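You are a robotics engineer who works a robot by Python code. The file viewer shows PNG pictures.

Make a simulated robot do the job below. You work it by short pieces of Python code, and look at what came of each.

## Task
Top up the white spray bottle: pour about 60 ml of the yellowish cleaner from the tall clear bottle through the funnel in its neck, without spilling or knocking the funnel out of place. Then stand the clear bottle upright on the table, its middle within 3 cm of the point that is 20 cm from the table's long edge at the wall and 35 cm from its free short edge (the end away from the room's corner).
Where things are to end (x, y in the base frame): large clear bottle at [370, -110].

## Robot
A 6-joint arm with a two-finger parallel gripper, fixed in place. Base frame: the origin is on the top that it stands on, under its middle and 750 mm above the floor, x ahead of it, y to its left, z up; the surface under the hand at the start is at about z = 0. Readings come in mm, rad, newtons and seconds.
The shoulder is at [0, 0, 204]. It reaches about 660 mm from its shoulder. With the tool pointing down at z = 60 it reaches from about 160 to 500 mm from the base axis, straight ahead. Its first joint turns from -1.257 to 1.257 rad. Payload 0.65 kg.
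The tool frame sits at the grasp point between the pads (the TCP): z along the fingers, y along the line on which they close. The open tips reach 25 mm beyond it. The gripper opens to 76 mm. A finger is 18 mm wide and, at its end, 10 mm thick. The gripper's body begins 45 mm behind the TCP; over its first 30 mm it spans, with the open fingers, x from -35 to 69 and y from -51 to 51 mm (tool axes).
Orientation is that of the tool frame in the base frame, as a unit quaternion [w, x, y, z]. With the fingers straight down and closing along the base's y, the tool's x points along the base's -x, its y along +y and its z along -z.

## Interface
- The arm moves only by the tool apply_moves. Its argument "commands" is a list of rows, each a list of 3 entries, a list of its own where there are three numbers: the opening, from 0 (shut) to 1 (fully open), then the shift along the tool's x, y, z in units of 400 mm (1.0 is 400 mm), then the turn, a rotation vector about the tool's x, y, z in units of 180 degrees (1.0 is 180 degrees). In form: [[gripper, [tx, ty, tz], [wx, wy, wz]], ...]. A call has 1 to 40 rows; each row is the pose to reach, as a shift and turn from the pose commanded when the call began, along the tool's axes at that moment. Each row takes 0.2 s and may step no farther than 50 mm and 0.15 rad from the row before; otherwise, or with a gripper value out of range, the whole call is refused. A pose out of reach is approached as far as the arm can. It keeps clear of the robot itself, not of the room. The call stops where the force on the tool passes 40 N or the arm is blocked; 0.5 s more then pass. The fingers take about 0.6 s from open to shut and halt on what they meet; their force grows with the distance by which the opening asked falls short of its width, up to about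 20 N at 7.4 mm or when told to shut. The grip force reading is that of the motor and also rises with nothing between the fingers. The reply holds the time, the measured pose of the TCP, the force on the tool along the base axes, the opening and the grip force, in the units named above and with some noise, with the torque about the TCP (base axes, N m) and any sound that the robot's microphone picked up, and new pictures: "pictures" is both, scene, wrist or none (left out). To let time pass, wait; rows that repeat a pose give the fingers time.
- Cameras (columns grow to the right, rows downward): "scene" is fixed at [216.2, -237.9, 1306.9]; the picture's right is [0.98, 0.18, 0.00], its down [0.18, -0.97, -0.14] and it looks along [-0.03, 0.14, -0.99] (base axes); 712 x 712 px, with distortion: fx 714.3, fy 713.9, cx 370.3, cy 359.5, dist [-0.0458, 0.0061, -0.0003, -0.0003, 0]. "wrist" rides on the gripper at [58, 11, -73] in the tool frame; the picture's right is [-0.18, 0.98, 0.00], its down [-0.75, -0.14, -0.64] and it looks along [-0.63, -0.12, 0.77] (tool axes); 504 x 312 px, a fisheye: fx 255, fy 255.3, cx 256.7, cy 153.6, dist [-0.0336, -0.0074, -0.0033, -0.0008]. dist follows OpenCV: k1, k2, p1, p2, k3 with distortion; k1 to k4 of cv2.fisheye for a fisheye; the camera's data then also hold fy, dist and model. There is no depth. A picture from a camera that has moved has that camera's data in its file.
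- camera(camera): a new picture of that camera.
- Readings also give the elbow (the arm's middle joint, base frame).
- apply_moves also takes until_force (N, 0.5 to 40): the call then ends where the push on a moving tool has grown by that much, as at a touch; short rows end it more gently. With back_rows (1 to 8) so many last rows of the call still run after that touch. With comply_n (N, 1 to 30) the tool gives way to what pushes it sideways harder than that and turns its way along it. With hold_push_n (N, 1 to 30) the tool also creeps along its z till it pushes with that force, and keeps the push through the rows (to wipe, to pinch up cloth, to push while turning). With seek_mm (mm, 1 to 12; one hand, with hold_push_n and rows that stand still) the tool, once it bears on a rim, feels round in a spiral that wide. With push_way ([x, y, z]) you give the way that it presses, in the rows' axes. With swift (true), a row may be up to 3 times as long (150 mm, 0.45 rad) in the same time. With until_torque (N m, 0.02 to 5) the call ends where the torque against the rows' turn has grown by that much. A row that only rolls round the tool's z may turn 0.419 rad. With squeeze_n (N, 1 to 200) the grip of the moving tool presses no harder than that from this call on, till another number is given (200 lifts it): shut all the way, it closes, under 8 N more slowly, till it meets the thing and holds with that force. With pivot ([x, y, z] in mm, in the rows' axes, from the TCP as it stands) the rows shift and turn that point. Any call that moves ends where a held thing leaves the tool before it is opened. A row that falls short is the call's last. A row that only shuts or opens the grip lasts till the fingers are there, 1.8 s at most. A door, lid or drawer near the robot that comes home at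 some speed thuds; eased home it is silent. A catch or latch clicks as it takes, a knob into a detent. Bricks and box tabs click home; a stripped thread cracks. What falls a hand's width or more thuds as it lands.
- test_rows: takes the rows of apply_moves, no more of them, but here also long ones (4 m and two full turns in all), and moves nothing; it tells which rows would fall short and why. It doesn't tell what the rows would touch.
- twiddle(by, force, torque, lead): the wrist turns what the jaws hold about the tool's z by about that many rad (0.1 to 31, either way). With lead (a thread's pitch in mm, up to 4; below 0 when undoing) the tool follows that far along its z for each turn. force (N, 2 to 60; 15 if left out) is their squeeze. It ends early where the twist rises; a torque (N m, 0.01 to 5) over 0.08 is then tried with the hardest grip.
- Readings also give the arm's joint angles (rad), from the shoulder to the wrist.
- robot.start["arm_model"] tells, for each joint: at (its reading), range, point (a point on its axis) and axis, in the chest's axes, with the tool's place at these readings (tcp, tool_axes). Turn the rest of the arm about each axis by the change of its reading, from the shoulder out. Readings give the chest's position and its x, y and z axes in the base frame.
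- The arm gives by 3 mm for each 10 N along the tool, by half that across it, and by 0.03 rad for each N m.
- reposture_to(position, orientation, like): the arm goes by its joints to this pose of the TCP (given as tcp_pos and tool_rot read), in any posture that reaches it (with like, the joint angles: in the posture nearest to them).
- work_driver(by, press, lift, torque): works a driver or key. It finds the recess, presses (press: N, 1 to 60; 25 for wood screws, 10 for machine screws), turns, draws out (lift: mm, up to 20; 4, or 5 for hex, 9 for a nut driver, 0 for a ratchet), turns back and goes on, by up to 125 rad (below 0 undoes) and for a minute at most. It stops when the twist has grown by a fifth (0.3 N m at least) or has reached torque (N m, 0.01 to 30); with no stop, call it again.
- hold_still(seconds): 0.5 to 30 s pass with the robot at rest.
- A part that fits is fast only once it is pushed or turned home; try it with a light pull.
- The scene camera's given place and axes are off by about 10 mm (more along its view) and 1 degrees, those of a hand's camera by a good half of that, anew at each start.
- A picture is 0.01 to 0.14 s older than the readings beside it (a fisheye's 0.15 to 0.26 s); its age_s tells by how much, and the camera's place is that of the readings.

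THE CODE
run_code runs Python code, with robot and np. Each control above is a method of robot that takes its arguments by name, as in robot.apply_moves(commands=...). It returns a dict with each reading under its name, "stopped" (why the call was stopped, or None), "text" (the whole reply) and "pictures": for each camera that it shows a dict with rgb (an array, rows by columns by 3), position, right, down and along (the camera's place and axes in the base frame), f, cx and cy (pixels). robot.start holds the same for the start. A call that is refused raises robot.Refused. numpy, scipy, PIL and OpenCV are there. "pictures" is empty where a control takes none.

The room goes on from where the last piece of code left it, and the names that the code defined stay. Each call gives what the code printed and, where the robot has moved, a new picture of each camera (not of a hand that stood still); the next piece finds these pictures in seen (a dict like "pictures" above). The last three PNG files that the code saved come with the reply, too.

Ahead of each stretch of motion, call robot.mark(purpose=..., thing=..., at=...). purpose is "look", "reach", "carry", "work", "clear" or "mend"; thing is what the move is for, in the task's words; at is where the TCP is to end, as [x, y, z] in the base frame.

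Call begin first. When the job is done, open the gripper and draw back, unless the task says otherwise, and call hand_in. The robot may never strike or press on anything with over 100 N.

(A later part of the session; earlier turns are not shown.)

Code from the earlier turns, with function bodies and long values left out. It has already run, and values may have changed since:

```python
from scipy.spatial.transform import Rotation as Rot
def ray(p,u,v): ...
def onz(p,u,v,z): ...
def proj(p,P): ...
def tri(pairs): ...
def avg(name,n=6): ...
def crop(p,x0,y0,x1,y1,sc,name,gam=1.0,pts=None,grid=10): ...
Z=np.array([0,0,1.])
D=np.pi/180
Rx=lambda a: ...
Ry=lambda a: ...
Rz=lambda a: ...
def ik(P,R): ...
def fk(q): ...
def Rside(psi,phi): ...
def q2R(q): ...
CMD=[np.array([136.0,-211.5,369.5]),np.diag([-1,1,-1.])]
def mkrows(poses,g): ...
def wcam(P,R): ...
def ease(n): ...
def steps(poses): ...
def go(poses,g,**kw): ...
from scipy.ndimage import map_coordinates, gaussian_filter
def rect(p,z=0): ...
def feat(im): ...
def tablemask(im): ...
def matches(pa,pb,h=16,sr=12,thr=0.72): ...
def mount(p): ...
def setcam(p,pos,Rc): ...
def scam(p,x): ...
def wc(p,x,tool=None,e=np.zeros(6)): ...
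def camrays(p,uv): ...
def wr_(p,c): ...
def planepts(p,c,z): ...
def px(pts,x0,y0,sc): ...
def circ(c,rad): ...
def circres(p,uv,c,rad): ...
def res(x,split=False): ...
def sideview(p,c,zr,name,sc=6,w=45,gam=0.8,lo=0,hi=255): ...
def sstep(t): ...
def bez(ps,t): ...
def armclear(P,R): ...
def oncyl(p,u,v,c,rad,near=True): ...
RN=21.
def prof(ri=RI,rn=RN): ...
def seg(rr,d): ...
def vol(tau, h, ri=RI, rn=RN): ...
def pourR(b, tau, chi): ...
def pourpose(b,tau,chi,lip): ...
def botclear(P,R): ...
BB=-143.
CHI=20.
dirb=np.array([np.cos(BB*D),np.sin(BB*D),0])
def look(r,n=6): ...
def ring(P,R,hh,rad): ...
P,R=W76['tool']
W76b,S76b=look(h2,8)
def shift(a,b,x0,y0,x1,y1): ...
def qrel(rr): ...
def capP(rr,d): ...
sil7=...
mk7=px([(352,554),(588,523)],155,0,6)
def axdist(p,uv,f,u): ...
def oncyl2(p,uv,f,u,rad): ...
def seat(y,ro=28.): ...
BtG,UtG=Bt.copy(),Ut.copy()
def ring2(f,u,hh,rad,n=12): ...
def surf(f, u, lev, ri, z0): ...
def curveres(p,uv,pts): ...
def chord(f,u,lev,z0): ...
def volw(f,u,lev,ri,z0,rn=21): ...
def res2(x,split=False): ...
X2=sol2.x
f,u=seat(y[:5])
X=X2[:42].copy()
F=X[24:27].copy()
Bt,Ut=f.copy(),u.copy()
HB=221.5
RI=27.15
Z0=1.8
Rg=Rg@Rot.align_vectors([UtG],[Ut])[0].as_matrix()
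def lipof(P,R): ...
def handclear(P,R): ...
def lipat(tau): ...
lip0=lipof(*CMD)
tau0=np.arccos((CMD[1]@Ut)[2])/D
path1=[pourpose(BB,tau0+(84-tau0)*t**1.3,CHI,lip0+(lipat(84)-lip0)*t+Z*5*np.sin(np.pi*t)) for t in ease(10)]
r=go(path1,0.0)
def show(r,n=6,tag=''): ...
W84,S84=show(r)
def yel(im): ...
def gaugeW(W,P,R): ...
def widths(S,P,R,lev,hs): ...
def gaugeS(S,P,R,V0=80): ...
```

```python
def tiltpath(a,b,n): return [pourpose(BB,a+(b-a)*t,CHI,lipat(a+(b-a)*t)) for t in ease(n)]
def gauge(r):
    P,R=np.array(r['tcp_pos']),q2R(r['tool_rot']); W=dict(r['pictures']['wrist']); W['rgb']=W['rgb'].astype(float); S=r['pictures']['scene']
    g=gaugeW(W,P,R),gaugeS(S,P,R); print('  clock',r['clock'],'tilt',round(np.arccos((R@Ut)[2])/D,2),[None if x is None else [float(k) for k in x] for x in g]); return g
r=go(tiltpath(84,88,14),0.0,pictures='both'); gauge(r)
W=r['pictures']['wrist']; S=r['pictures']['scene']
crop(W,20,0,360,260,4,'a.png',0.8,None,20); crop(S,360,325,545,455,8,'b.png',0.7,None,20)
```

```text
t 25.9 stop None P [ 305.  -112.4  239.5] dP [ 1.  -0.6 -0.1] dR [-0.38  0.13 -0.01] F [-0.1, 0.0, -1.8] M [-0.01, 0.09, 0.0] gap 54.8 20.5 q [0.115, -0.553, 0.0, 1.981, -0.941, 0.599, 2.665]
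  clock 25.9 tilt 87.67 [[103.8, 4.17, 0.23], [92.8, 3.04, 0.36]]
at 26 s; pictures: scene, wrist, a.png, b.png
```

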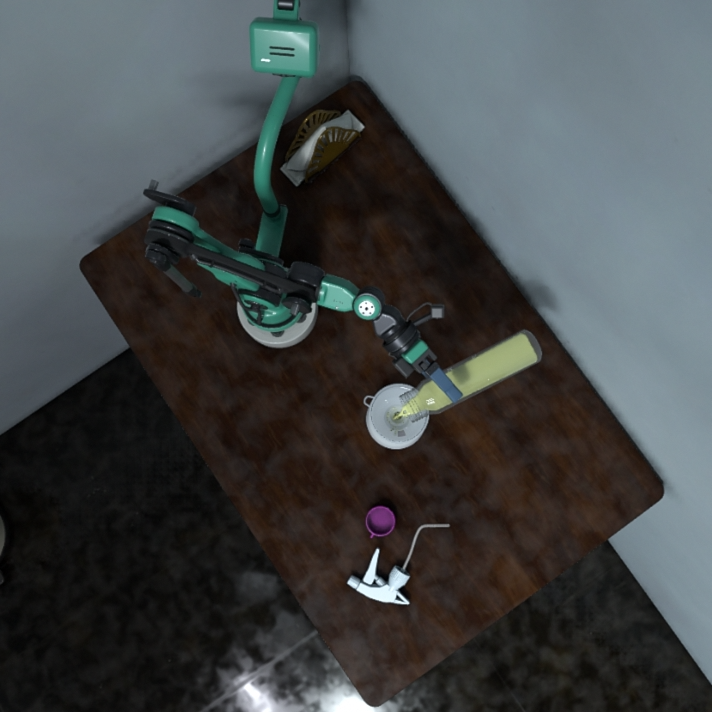

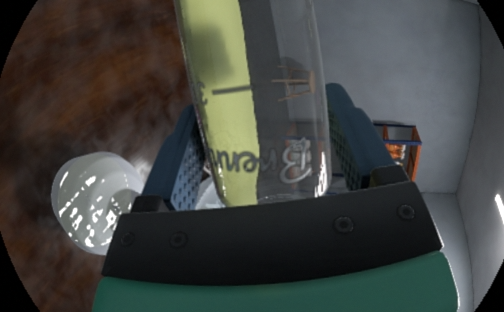

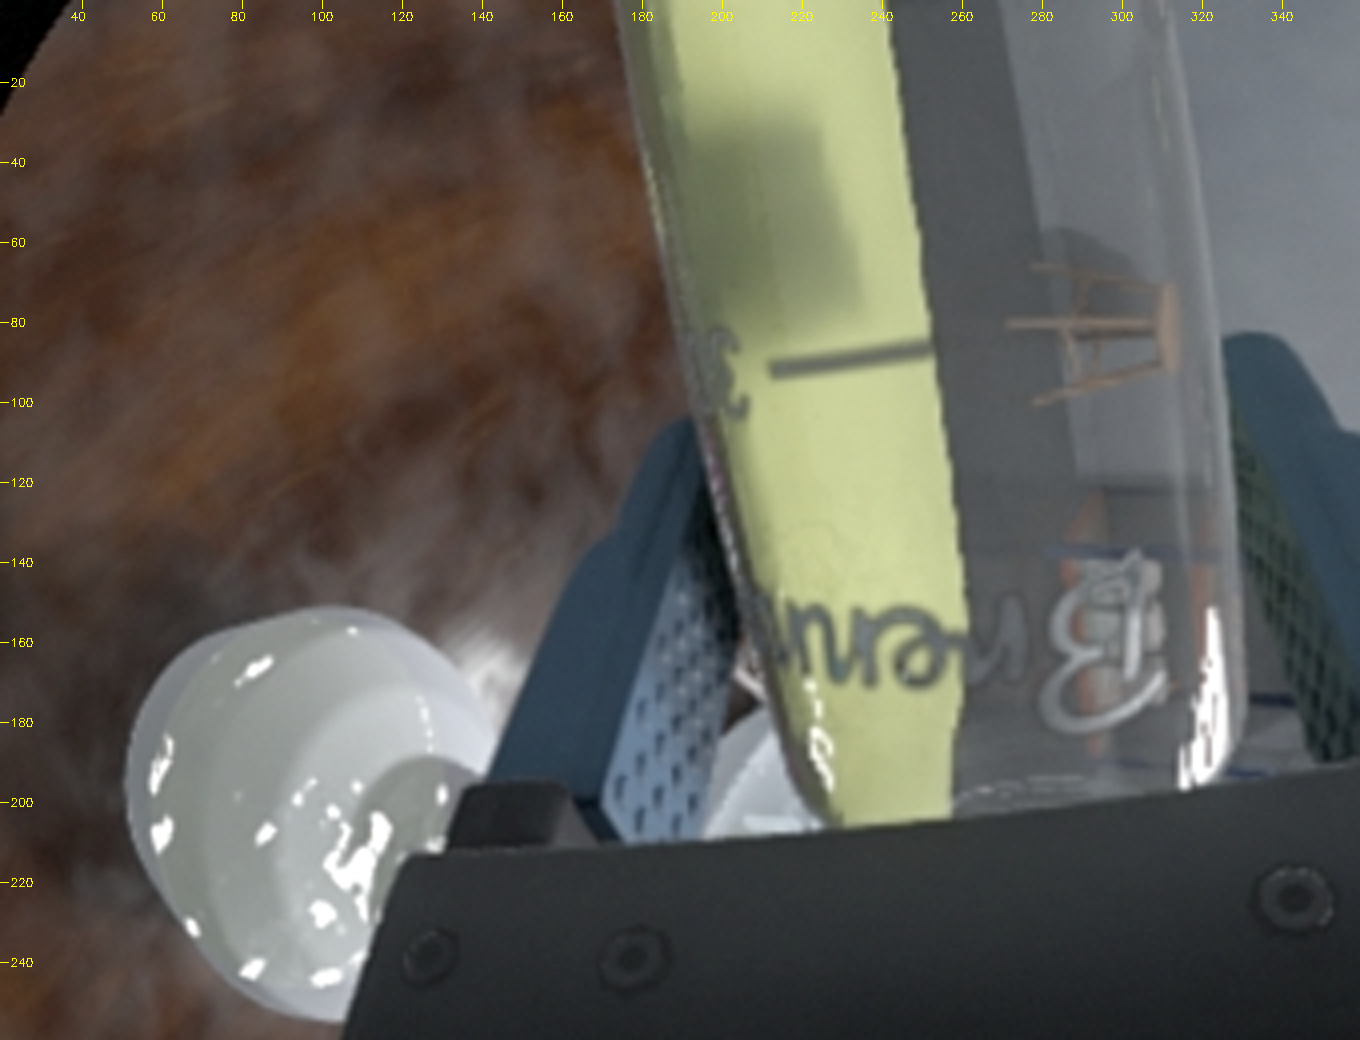

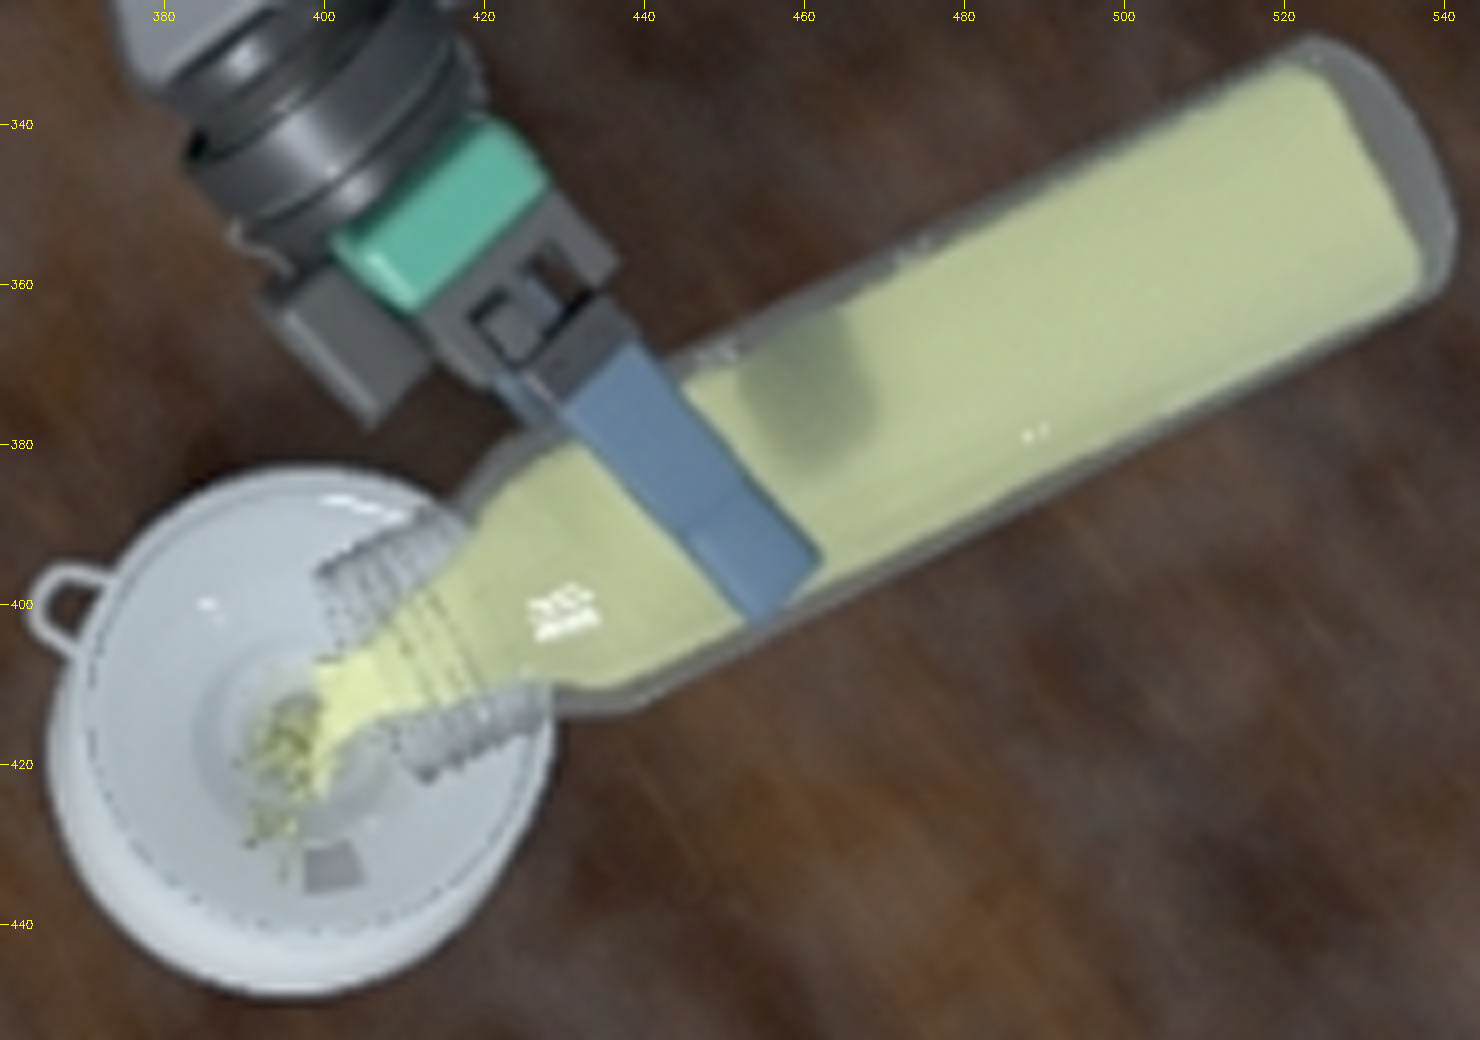

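```python
def peek(r):
    rr=dict(r); rr['pictures']={n:robot.camera(camera=n)['pictures'][n] for n in('wrist','scene')}; gauge(rr); return rr
rr=peek(r)
h=robot.hold_still(seconds=1.5); print(h['clock'],h['mean force'] if 'mean force' in h else h['text'])
rr=peek(h)
W=rr['pictures']['wrist']; S=rr['pictures']['scene']
crop(W,20,0,360,260,4,'a.png',0.8,None,20); crop(S,360,325,545,455,8,'b.png',0.7,None,20)
```

```text
clock 25.9 tilt 87.67 [[74.3, 1.05, 0.12], [77.8, 1.44, 0.32]]
31.0 [0.02, -0.1, -1.16]
  clock 31.0 tilt 87.67 [[67.4, 0.27, 0.35], [67.2, 0.24, 0.53]]
at 31 s; pictures: scene, wrist, a.png, b.png
```

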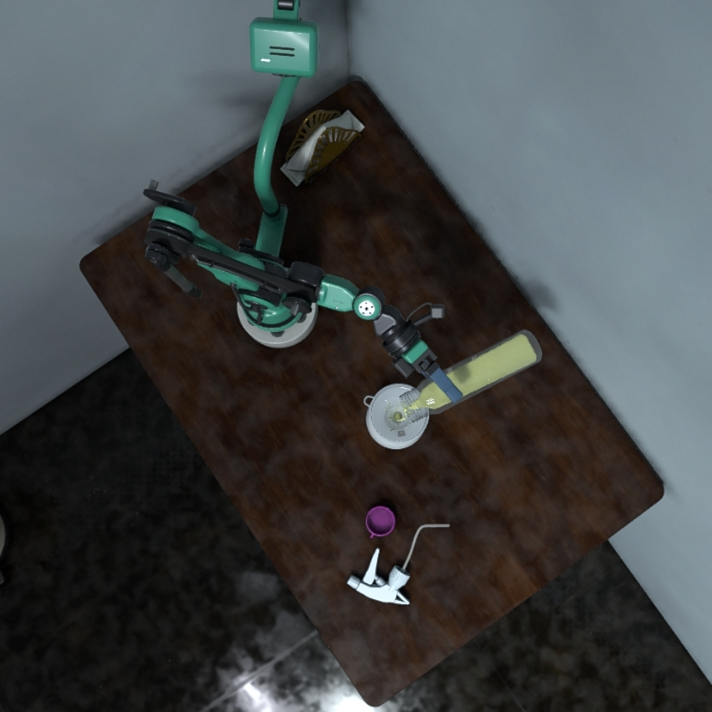

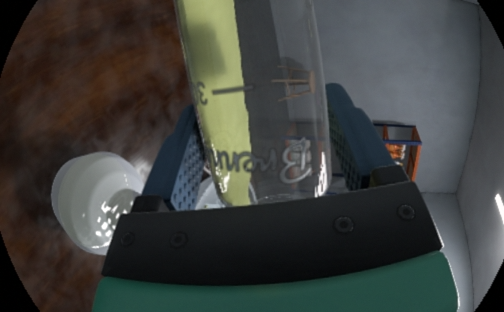

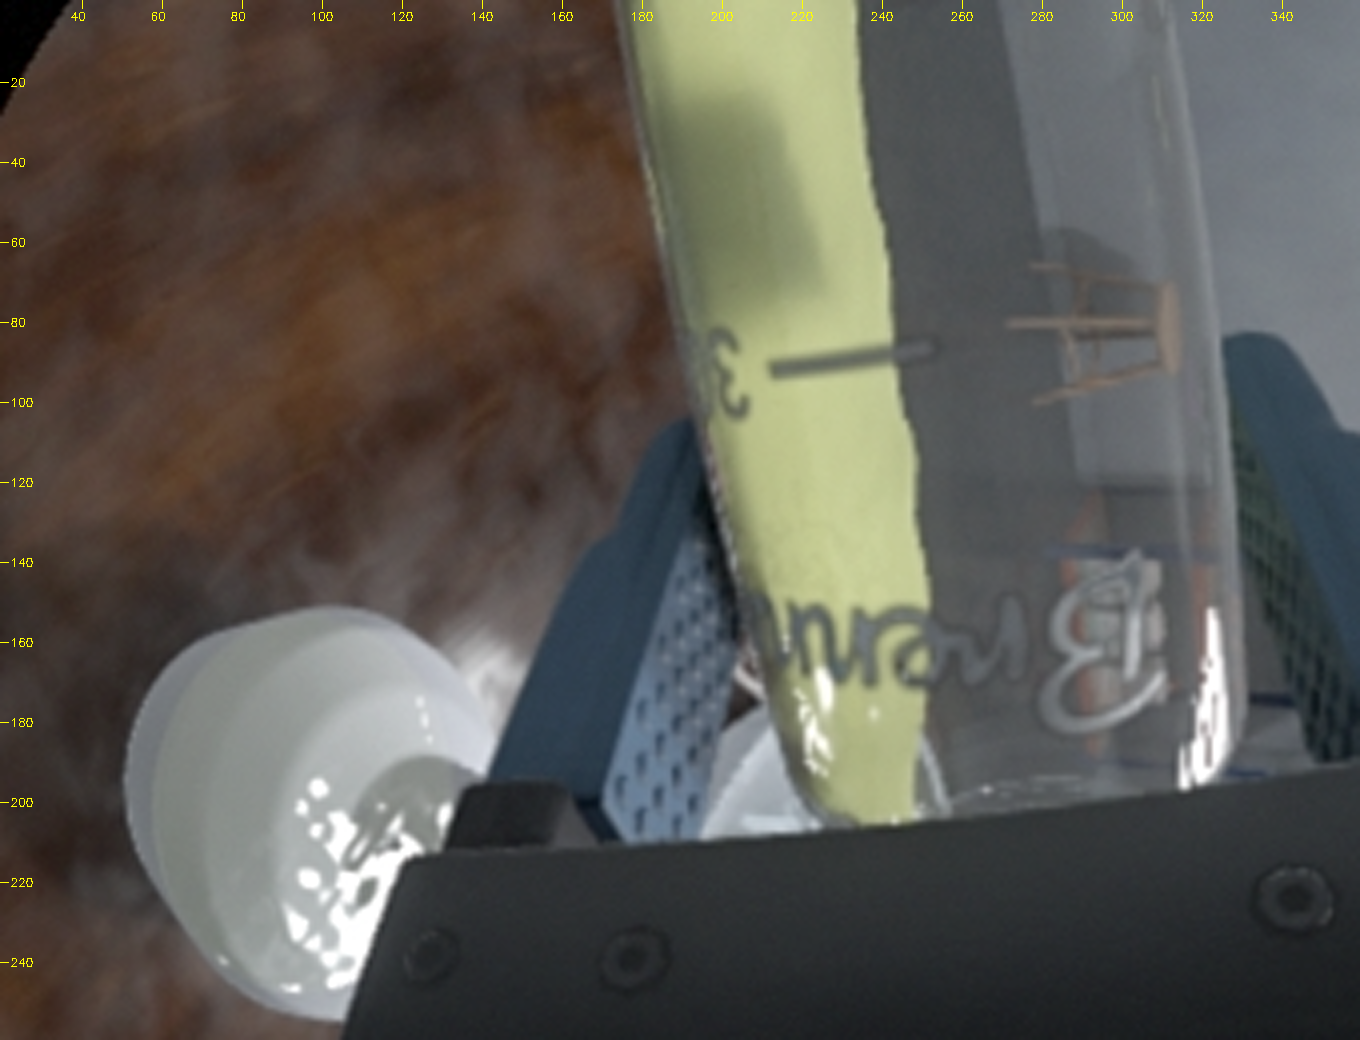

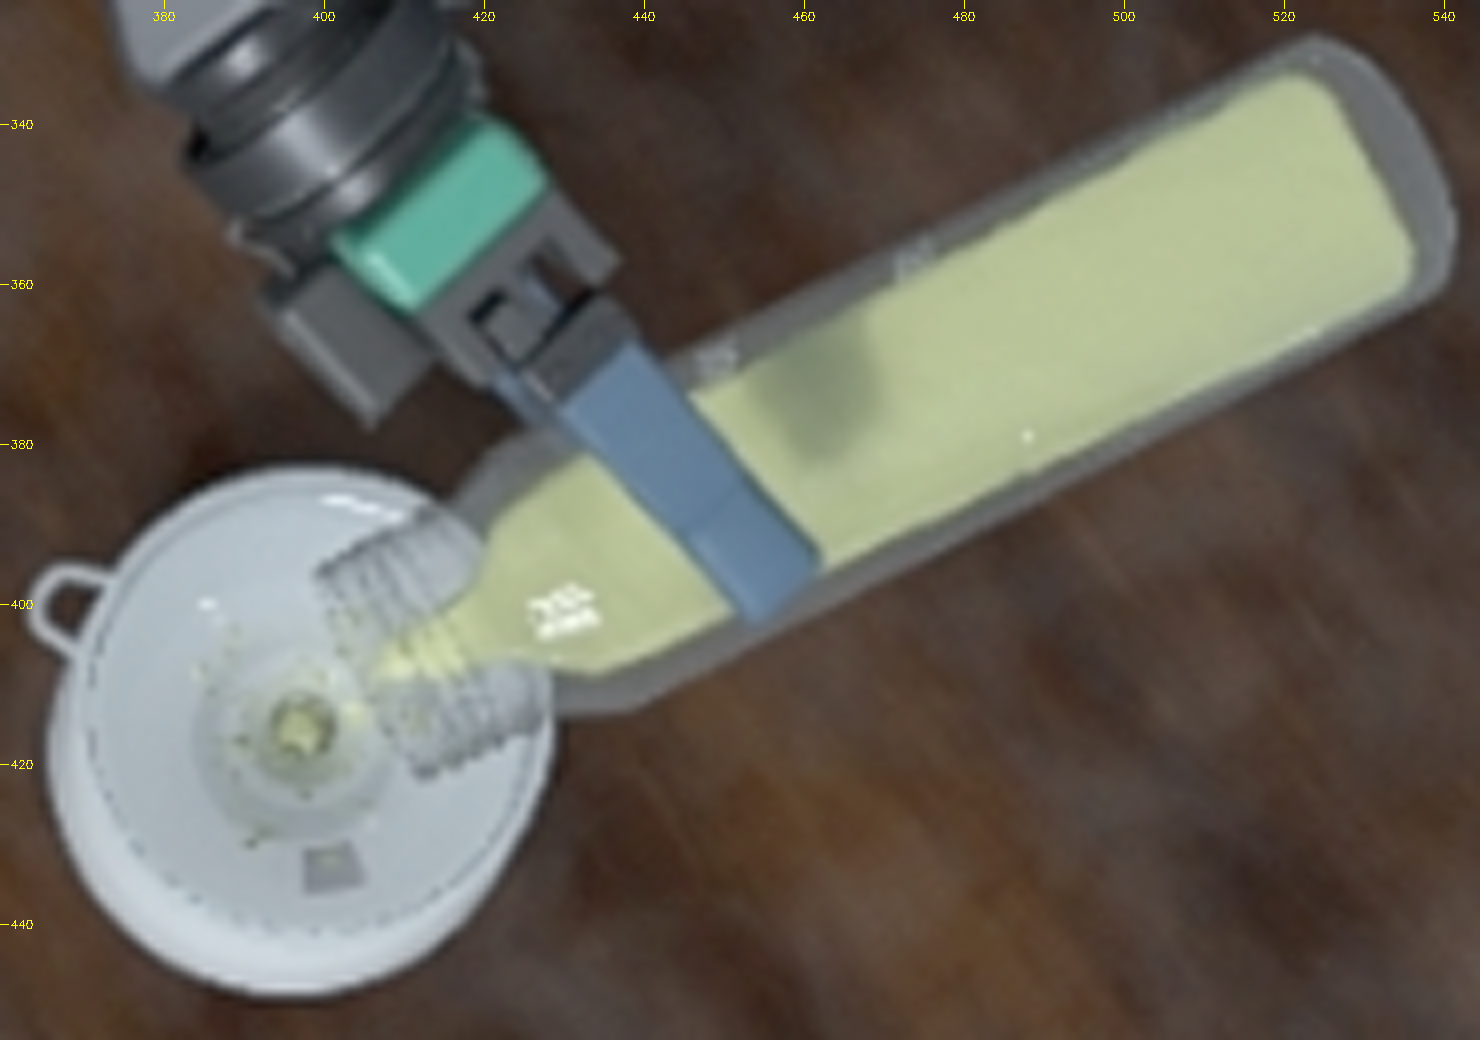

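```python
import time
rr=peek(h)
r=go(tiltpath(88,89.5,5),0.0,pictures='both'); g=gauge(r)
for i in range(14):
    v=np.mean([x[0] for x in g if x is not None])
    if v<=43.0: break
    h=robot.hold_still(seconds=0.5); rr=dict(h); rr['pictures']={n:robot.camera(camera=n)['pictures'][n] for n in('wrist','scene')}; g=gauge(rr)
    if g[0][1]<0.25 and g[1][1]<0.4: break
v=np.mean([x[0] for x in g if x is not None]); print('v',v)
TAU=89.5
if v<=44.5:
    r=go(tiltpath(89.5,84,6),0.0); TAU=84
    h=robot.hold_still(seconds=3); print(h['mean force'])
    Wb,Sb=show(h); print(gaugeW(Wb,*Wb['tool']),gaugeS(Sb,*Wb['tool']))
```

```text
clock 31.0 tilt 87.67 [[63.9, -0.14, 0.1], [67.6, 0.29, 0.27]]
t 36.2 stop None P [ 304.2 -112.6  240. ] dP [ 0.7 -0.4 -0.9] dR [ 0.01 -0.13 -0.06] F [1.3, 0.1, -1.7] M [-0.02, 0.05, 0.02] gap 54.7 20.1 q [0.126, -0.567, 0.0, 1.976, -0.935, 0.579, 2.688]
  clock 36.2 tilt 89.61 [[58.8, 3.38, 0.15], [58.3, 3.32, 0.32]]
  clock 36.9 tilt 89.61 [[49.1, 2.24, 0.13], [54.0, 2.82, 0.49]]
  clock 37.9 tilt 89.61 [[46.1, 1.86, 0.25], [42.6, 1.42, 0.36]]
  clock 38.9 tilt 89.61 [[40.9, 1.21, 0.23], [39.5, 1.02, 0.47]]
v 40.2
t 40.8 stop None P [ 304.4 -110.5  235.2] dP [-0.7  0.5 -1.1] dR [-0.22 -0.06  0.07] F [-0.5, -0.2, -0.7] M [-0.03, 0.06, 0.01] gap 54.7 19.8 q [0.101, -0.529, 0.0, 2.0, -0.944, 0.641, 2.615]
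[-0.01, 0.01, -0.92]
tilt 83.92 lip [ 7.4  6.5 17.7]
(np.float64(40.8), np.float64(-12.45), np.float64(1.69)) (np.float64(46.7), np.float64(-11.49), np.float64(0.46))
at 46 s; pictures: scene, wrist, a.png, b.png
```

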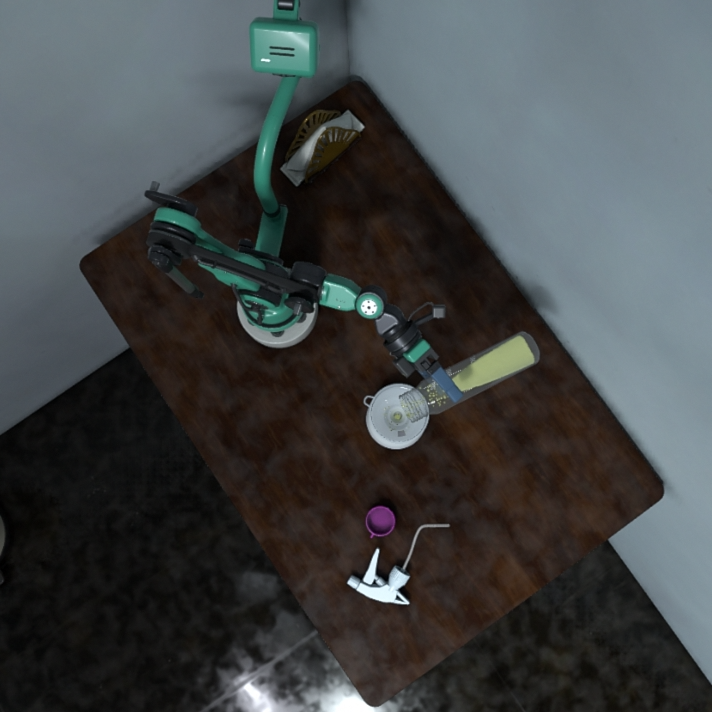

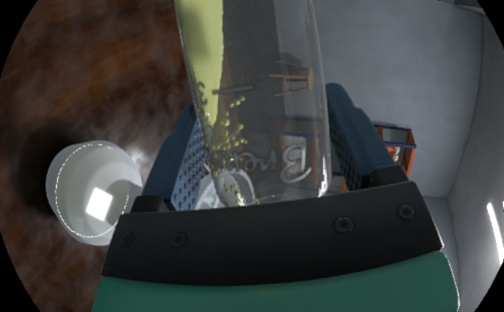

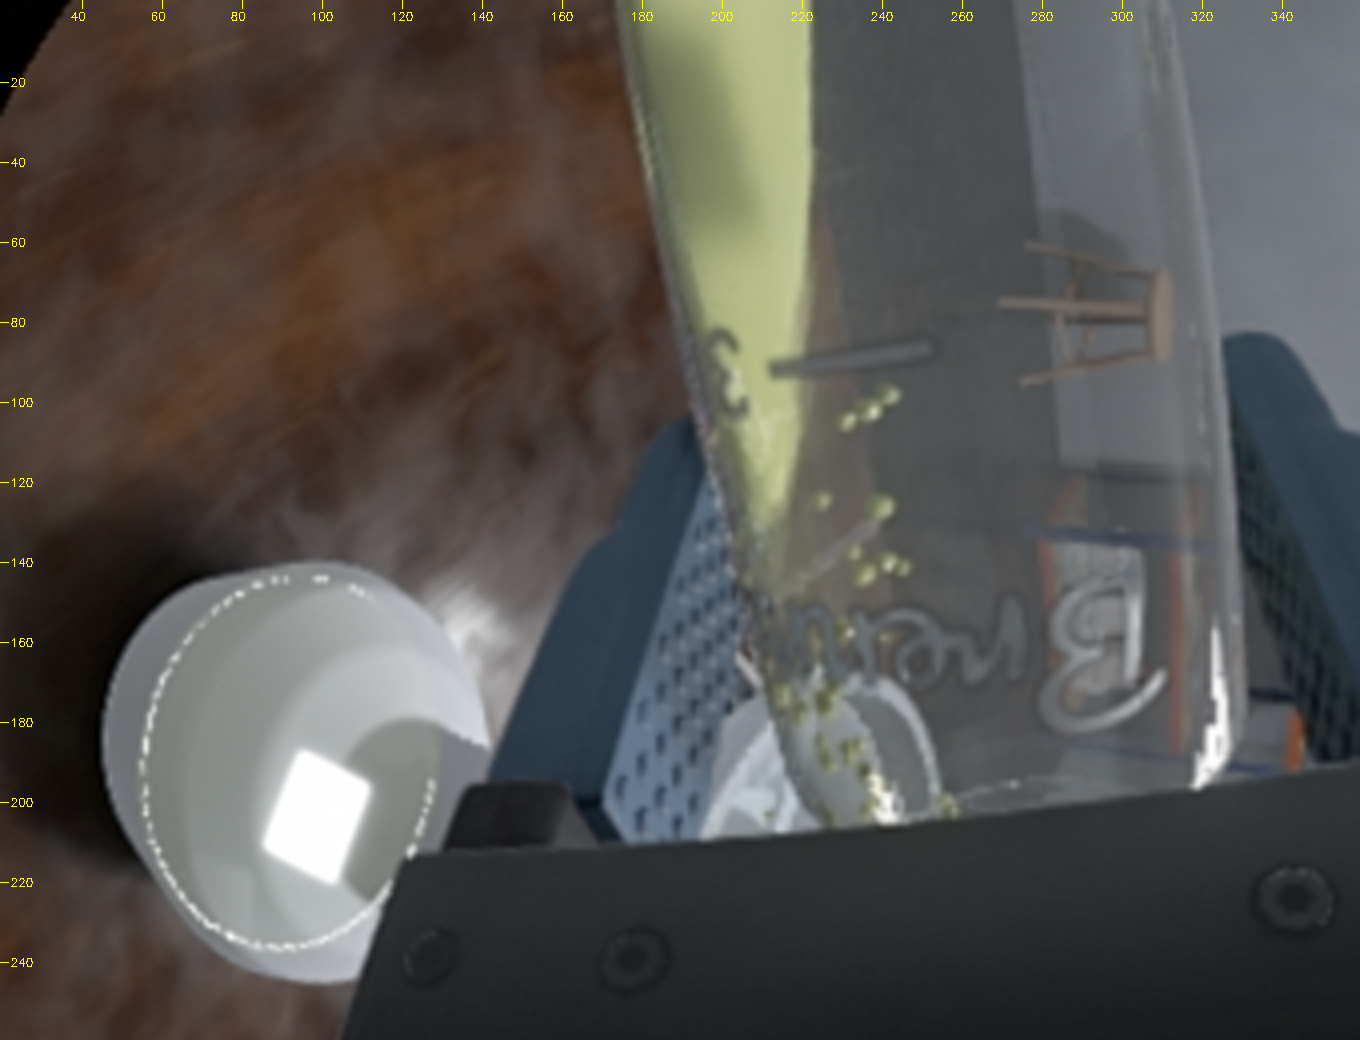

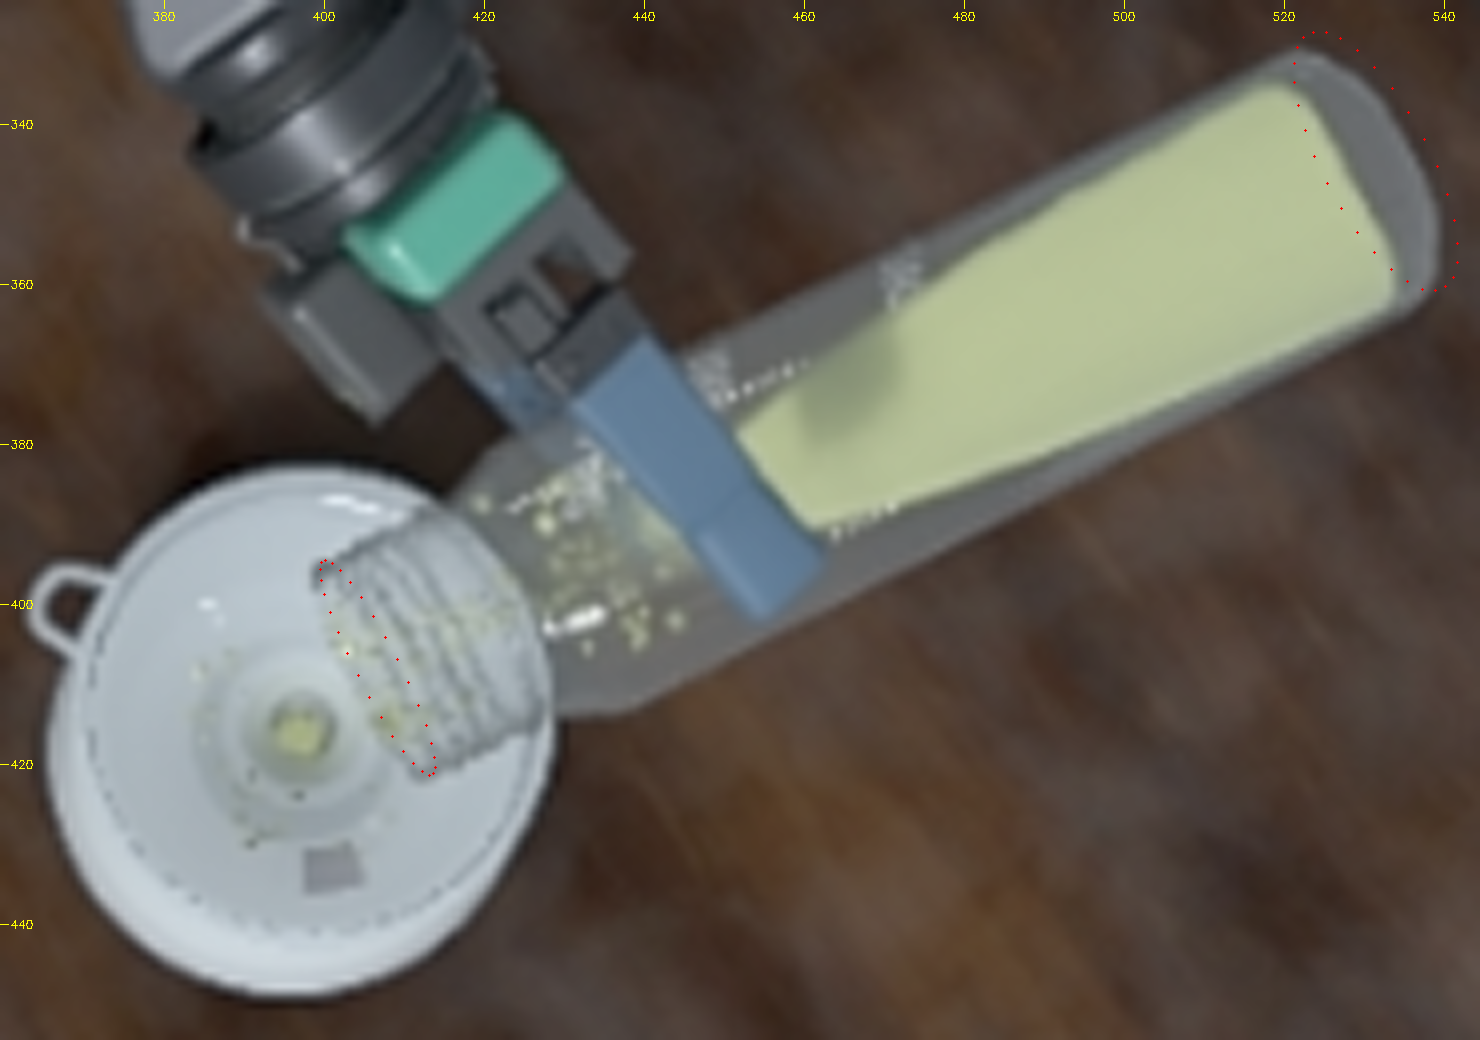

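```python
print('seat check',shift(W84,Wb,278,135,315,185))
T=np.array([370,-110,0.]); RU,_=pourR(BB,0,CHI); PU=T-RU@Bt; print(PU,RU[:,2],ik(PU,RU).round(2),armclear(PU,RU))
Ps=CMD[0].copy(); PUp=PU+Z*35
pathR=[]
for t in ease(20):
    pathR.append((bez([Ps,Ps+[14,8,12],PUp+[0,6,48],PUp],t),pourR(BB,84*(1-sstep(0.12+0.88*t/0.92 if t<0.92 else 1))/(1-sstep(0.12)),CHI)[0]))
print(steps(pathR))
for P_,R_ in pathR: print(P_.round(),round(np.arccos((R_@Ut)[2].clip(-1,1))/D),ik(P_,R_).round(2),armclear(P_,R_),handclear(P_,R_),[float(k) for k in botclear(P_,R_)])
print(robot.test_rows(commands=mkrows(pathR+[(PU,RU)],0.0))['text'])
```

```text
seat check [-0.09261183  0.08242426]
[366.27823231 -98.09051641 156.73949161] [ 0.28197991 -0.91273036 -0.29565286] [-0.17  0.59  0.    1.95 -1.27  1.44  1.53] [124. 116.  88. 126.  54.  33.]
(np.float64(6.3), 0.144)
[ 306. -110.  237.] 83 [ 0.09 -0.52  0.    2.51 -0.95  0.66  2.6 ] [183. 304. 157. 120.  19.  21.] 21.0 [10.2, 185.0]
[ 308. -110.  238.] 81 [ 0.08 -0.5   0.    2.49 -0.95  0.69  2.58] [182. 301. 155. 122.  20.  21.] 21.1 [12.3, 180.0]
[ 310. -109.  239.] 78 [ 0.06 -0.48  0.    2.46 -0.96  0.72  2.54] [181. 296. 153. 125.  22.  20.] 21.1 [15.0, 174.0]
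[ 313. -108.  240.] 74 [ 0.04 -0.45  0.    2.42 -0.97  0.77  2.5 ] [180. 288. 151. 128.  25.  20.] 21.0 [17.9, 165.0]
[ 316. -106.  241.] 69 [ 0.01 -0.4   0.    2.38 -0.98  0.83  2.44] [178. 279. 147. 132.  29.  19.] 20.8 [21.5, 153.0]
[ 320. -105.  241.] 62 [-0.01 -0.34  0.    2.33 -1.    0.9   2.36] [176. 267. 143. 136.  35.  18.] 20.6 [25.8, 140.0]
[ 325. -103.  241.] 55 [-0.04 -0.27  0.    2.28 -1.02  0.98  2.28] [172. 253. 138. 141.  41.  17.] 20.9 [30.5, 125.0]
[ 330. -102.  240.] 47 [-0.07 -0.2   0.    2.22 -1.04  1.06  2.18] [169. 238. 133. 146.  49.  16.] 21.5 [35.3, 110.0]
[ 335. -101.  239.] 39 [-0.1  -0.11  0.    2.16 -1.07  1.14  2.07] [165. 221. 127. 149.  54.  17.] 23.3 [39.5, 97.0]
[341. -99. 236.] 31 [-0.12 -0.02  0.    2.11 -1.11  1.22  1.97] [160. 205. 121. 150.  57.  19.] 26.2 [43.4, 85.0]
[346. -98. 233.] 23 [-0.14  0.06  0.    2.06 -1.14  1.29  1.86] [156. 190. 116. 150.  60.  23.] 29.7 [46.4, 77.0]
[351. -97. 230.] 16 [-0.15  0.14  0.    2.01 -1.18  1.34  1.77] [151. 177. 110. 148.  62.  27.] 33.2 [48.7, 70.0]
[355. -97. 225.] 10 [-0.16  0.21  0.    1.98 -1.21  1.39  1.68] [147. 165. 106. 146.  64.  28.] 35.3 [50.6, 65.0]
[359. -96. 220.] 6 [-0.17  0.27  0.    1.95 -1.23  1.42  1.62] [143. 156. 102. 143.  65.  29.] 36.8 [52.3, 61.0]
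[362. -96. 215.] 3 [-0.17  0.32  0.    1.94 -1.25  1.43  1.57] [140. 149.  99. 140.  65.  31.] 38.3 [50.8, 57.0]
[364. -97. 209.] 1 [-0.17  0.36  0.    1.93 -1.26  1.44  1.55] [137. 143.  96. 138.  65.  32.] 39.4 [48.1, 52.0]
[365. -97. 204.] 0 [-0.17  0.39  0.    1.93 -1.27  1.45  1.53] [135. 140.  94. 136.  64.  33.] 40.1 [47.5, 47.0]
[366. -97. 199.] 0 [-0.17  0.41  0.    1.93 -1.27  1.45  1.53] [133. 137.  93. 134.  62.  33.] 40.2 [47.9, 43.0]
[366. -98. 195.] 0 [-0.17  0.43  0.    1.93 -1.27  1.44  1.53] [131. 135.  91. 132.  61.  33.] 40.4 [48.0, 38.0]
[366. -98. 192.] 0 [-0.17  0.44  0.    1.94 -1.27  1.44  1.53] [130. 133.  90. 131.  61.  33.] 40.3 [47.9, 35.0]
every row is in reach
at 49 s; pictures: scene, wrist
```

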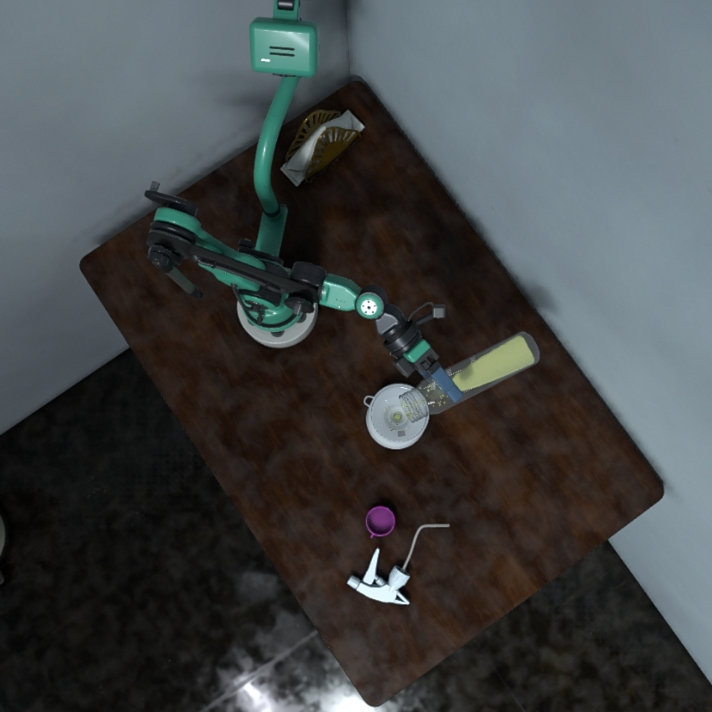

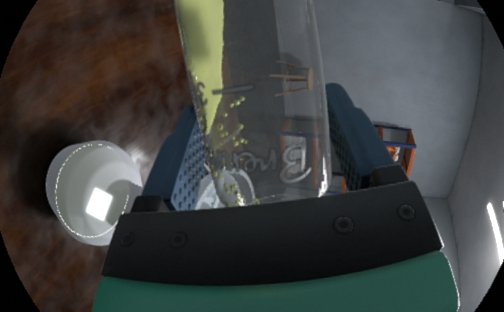

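```python
pathR=[(bez([Ps,Ps+[18,10,14],PUp+[0,6,48],PUp],t),pourR(BB,84*(1-sstep(0.12+0.88*t/0.92 if t<0.92 else 1))/(1-sstep(0.12)),CHI)[0]) for t in ease(26)]
print(steps(pathR))
robot.mark(purpose='carry',thing='tall clear bottle to its place on the table',at=PU.round().tolist())
r=go(pathR,0.0)
WU,SU=look(r); P,R=WU['tool']
print('seat',shift(W76b,WU,278,135,315,185) if False else '', 'tilt',np.arccos((R@Ut)[2])/D,'foot',P+R@Bt)
crop(WU,155,0,355,215,6,'a.png',0.8,np.array(sil7+mk7))
crop(SU,355,300,520,455,8,'b.png',0.7,np.vstack([proj(SU,ring(P,R,z,rad))[::2] for z,rad in ((0,28),(HB,22.5))]),20)
```

```text
(np.float64(4.7), 0.111)
t 54.8 stop None P [367.5 -98.3 191.1] dP [ 1.2 -0.2 -0.6] dR [ 0.02  0.16 -0.1 ] F [-1.2, -0.2, -1.5] M [0.02, -0.02, 0.03] gap 54.7 20.4 q [-0.166, 0.443, 0.0, 2.379, -1.265, 1.443, 1.531]
seat  tilt 0.15865321659769932 foot [ 370.77140685 -110.15645439   34.34644192]
at 55 s; pictures: scene, wrist, a.png, b.png
```

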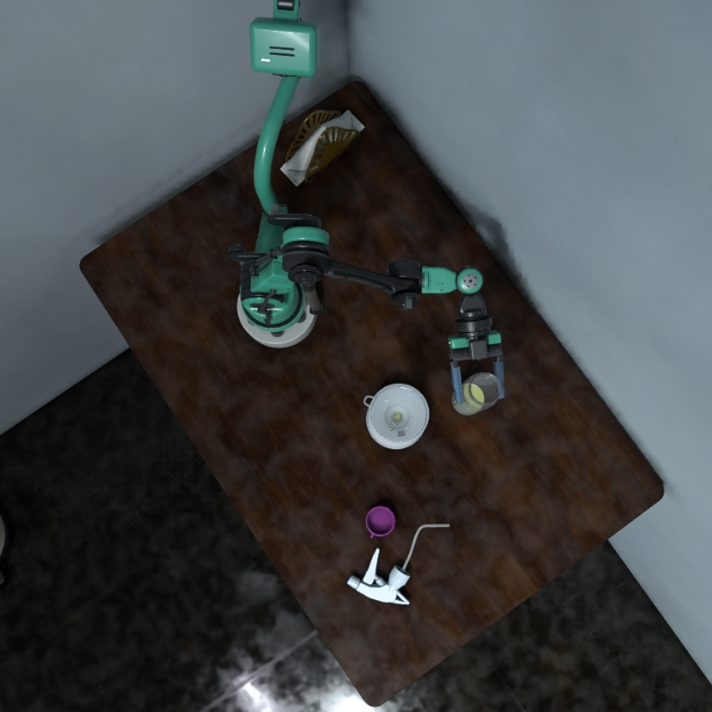

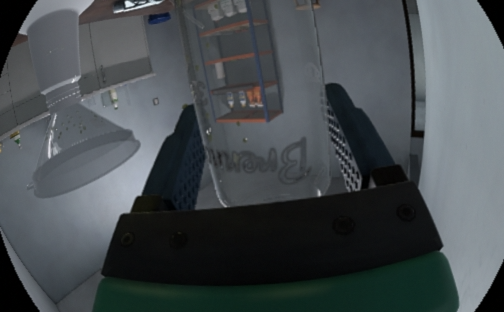

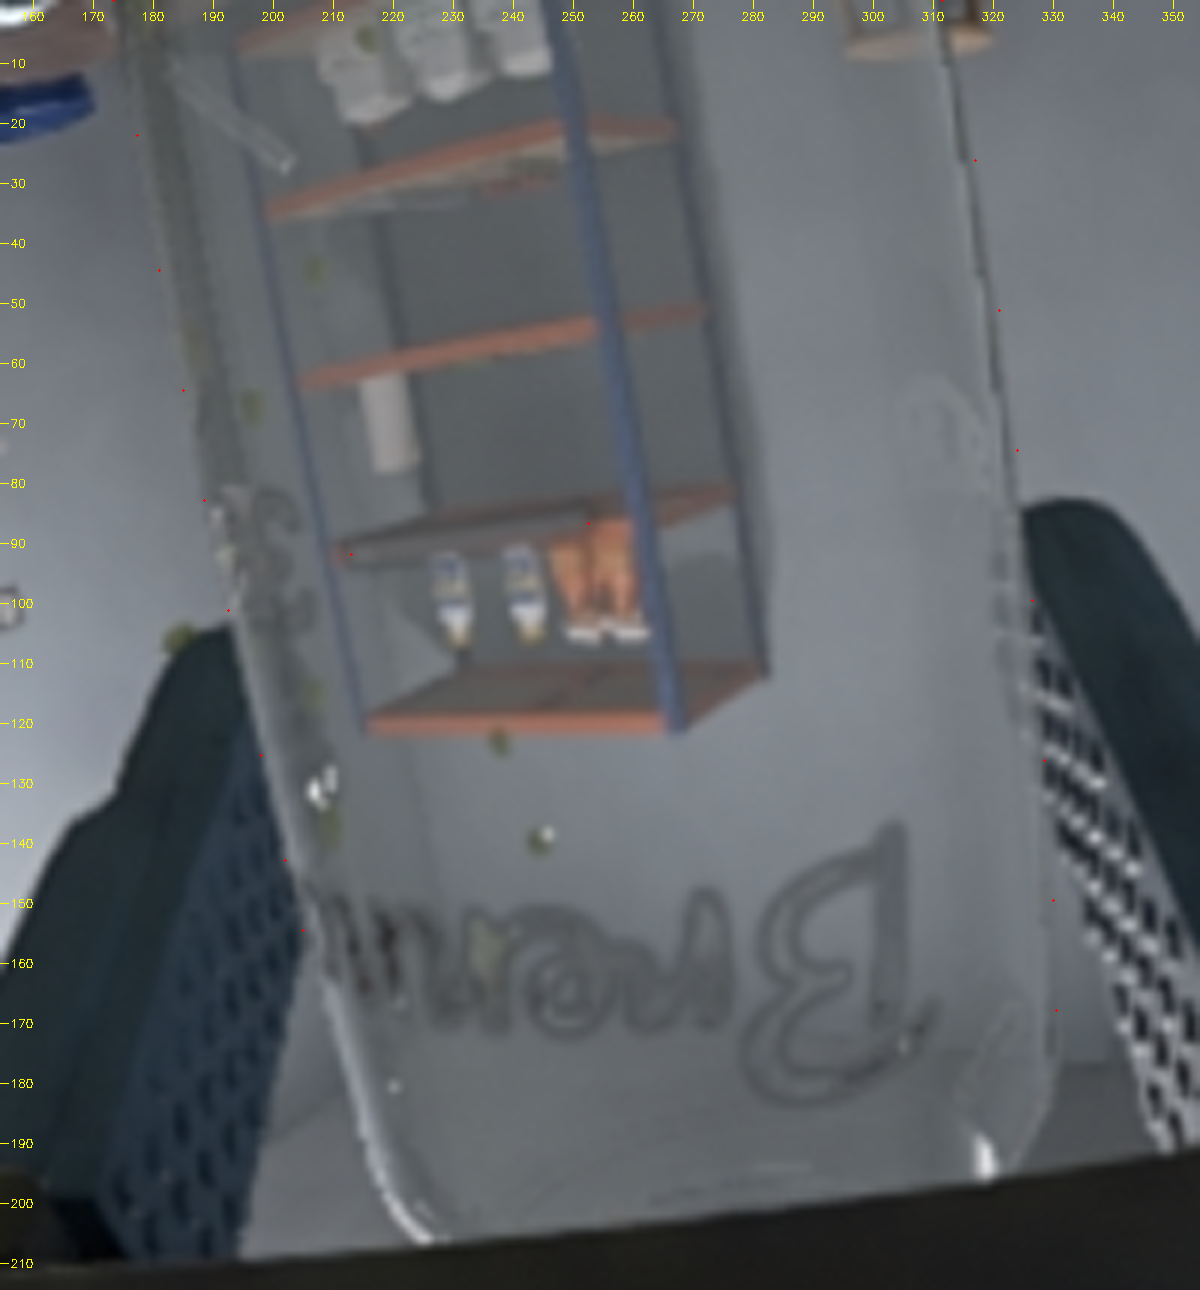

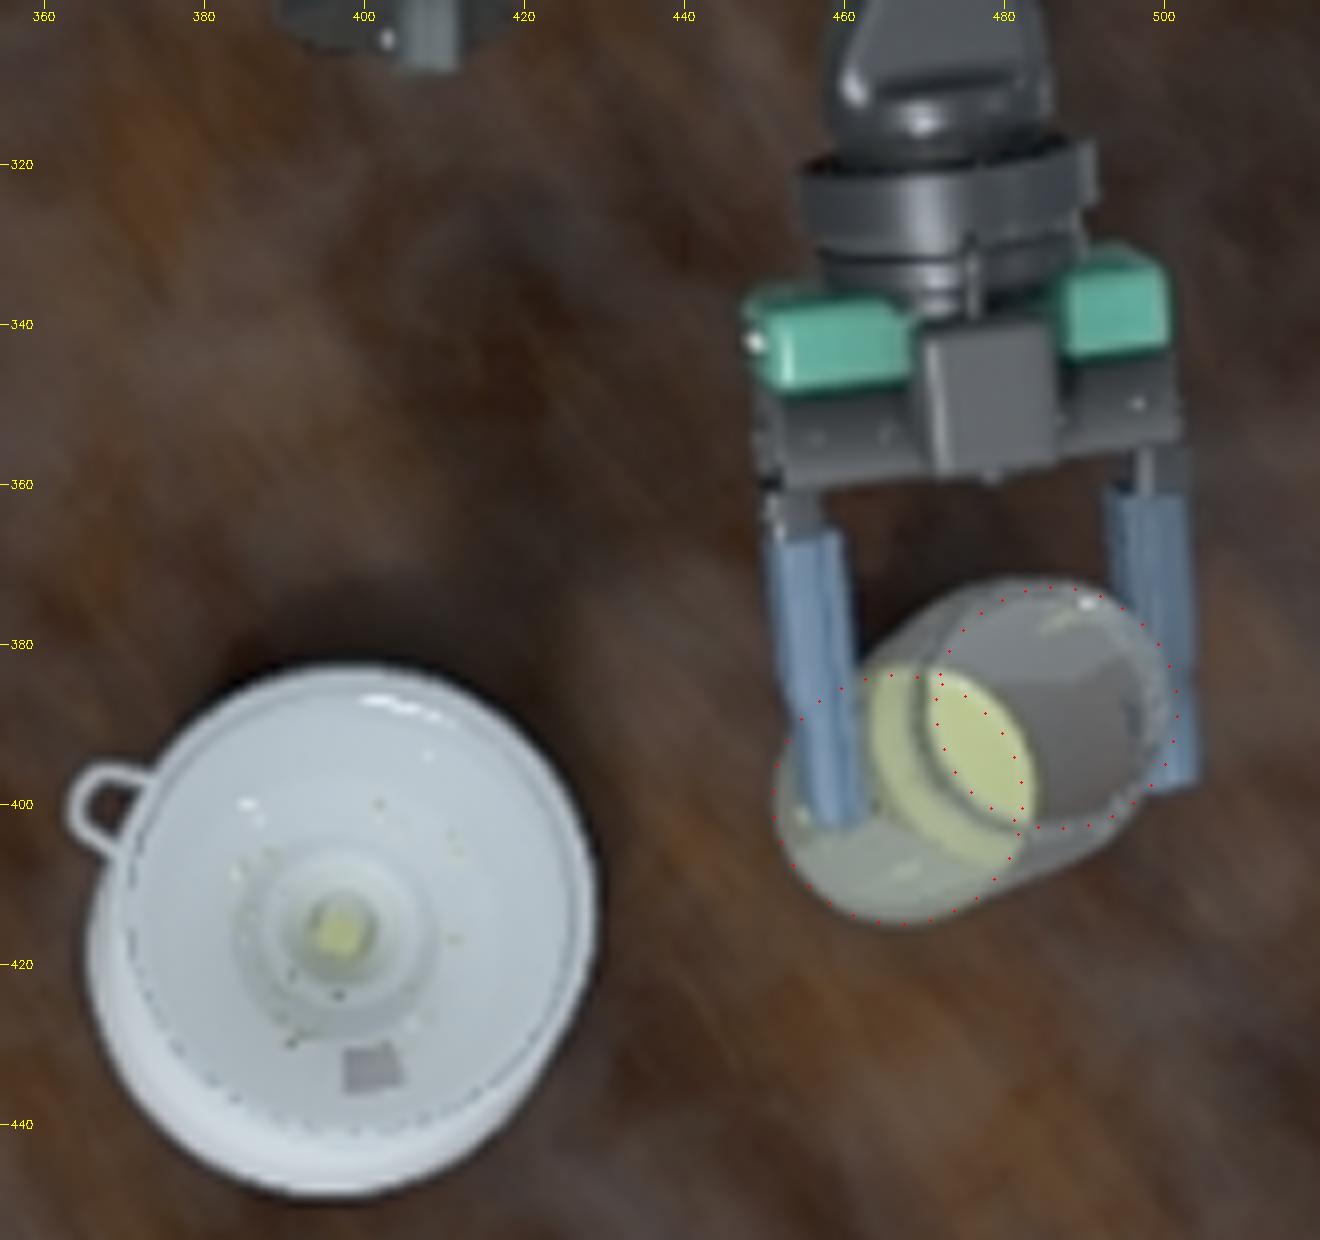

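```python
pathD=[(PU+Z*z,RU) for z in(31,26,21,16,11,7,4,2,0.5,-0.7,-1.8,-2.8)]
r=go(pathD,0.0,until_force=3.0); print(r['text'])
P,R=np.array(r['tcp_pos']),q2R(r['tool_rot']); print('foot',P+R@Bt,'tilt',np.arccos((R@Ut)[2])/D)
```

```text
t 57.4 stop stopped in row 11: the force on the tool changed by as much as was asked; the commanded pose now lies on the row's line, as far along as the tool got P [365.8 -97.8 156. ] dP [-0.5  0.3  2.1] dR [ 0.04  0.18 -0.19] F [0.5, -0.3, 0.2] M [-0.07, 0.0, 0.0] gap 54.7 20.4 q [-0.164, 0.583, 0.0, 2.538, -1.267, 1.443, 1.531]
clock: 57.4
tcp_pos: [365.8, -97.8, 156.0]
tool_rot: [0.476, 0.479, 0.647, -0.353]
force: [0.5, -0.3, 0.2]
moment: [-0.07, 0.0, 0.0]
finger_gap: 54.7
finger_force: 20.4
joint angles: [-0.164, 0.583, 0.0, 2.538, -1.267, 1.443, 1.531]
elbow: [108.0, 15.7, 371.3]
joints allow a turn about the tool's z of: [1.396, -4.538]
chest position: [-0.3, -0.0, 204.2]
chest axes: [[1.0, 0.0, 0.0], [0.0, 1.0, 0.0], [0.0, 0.0, 1.0]]
stopped in row 11: the force on the tool changed by as much as was asked; the commanded pose now lies on the row's line, as far along as the tool got
foot [ 368.99812191 -109.62234683   -0.75764644] tilt 0.18041493633281716
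at 57 s; pictures: scene, wrist
```

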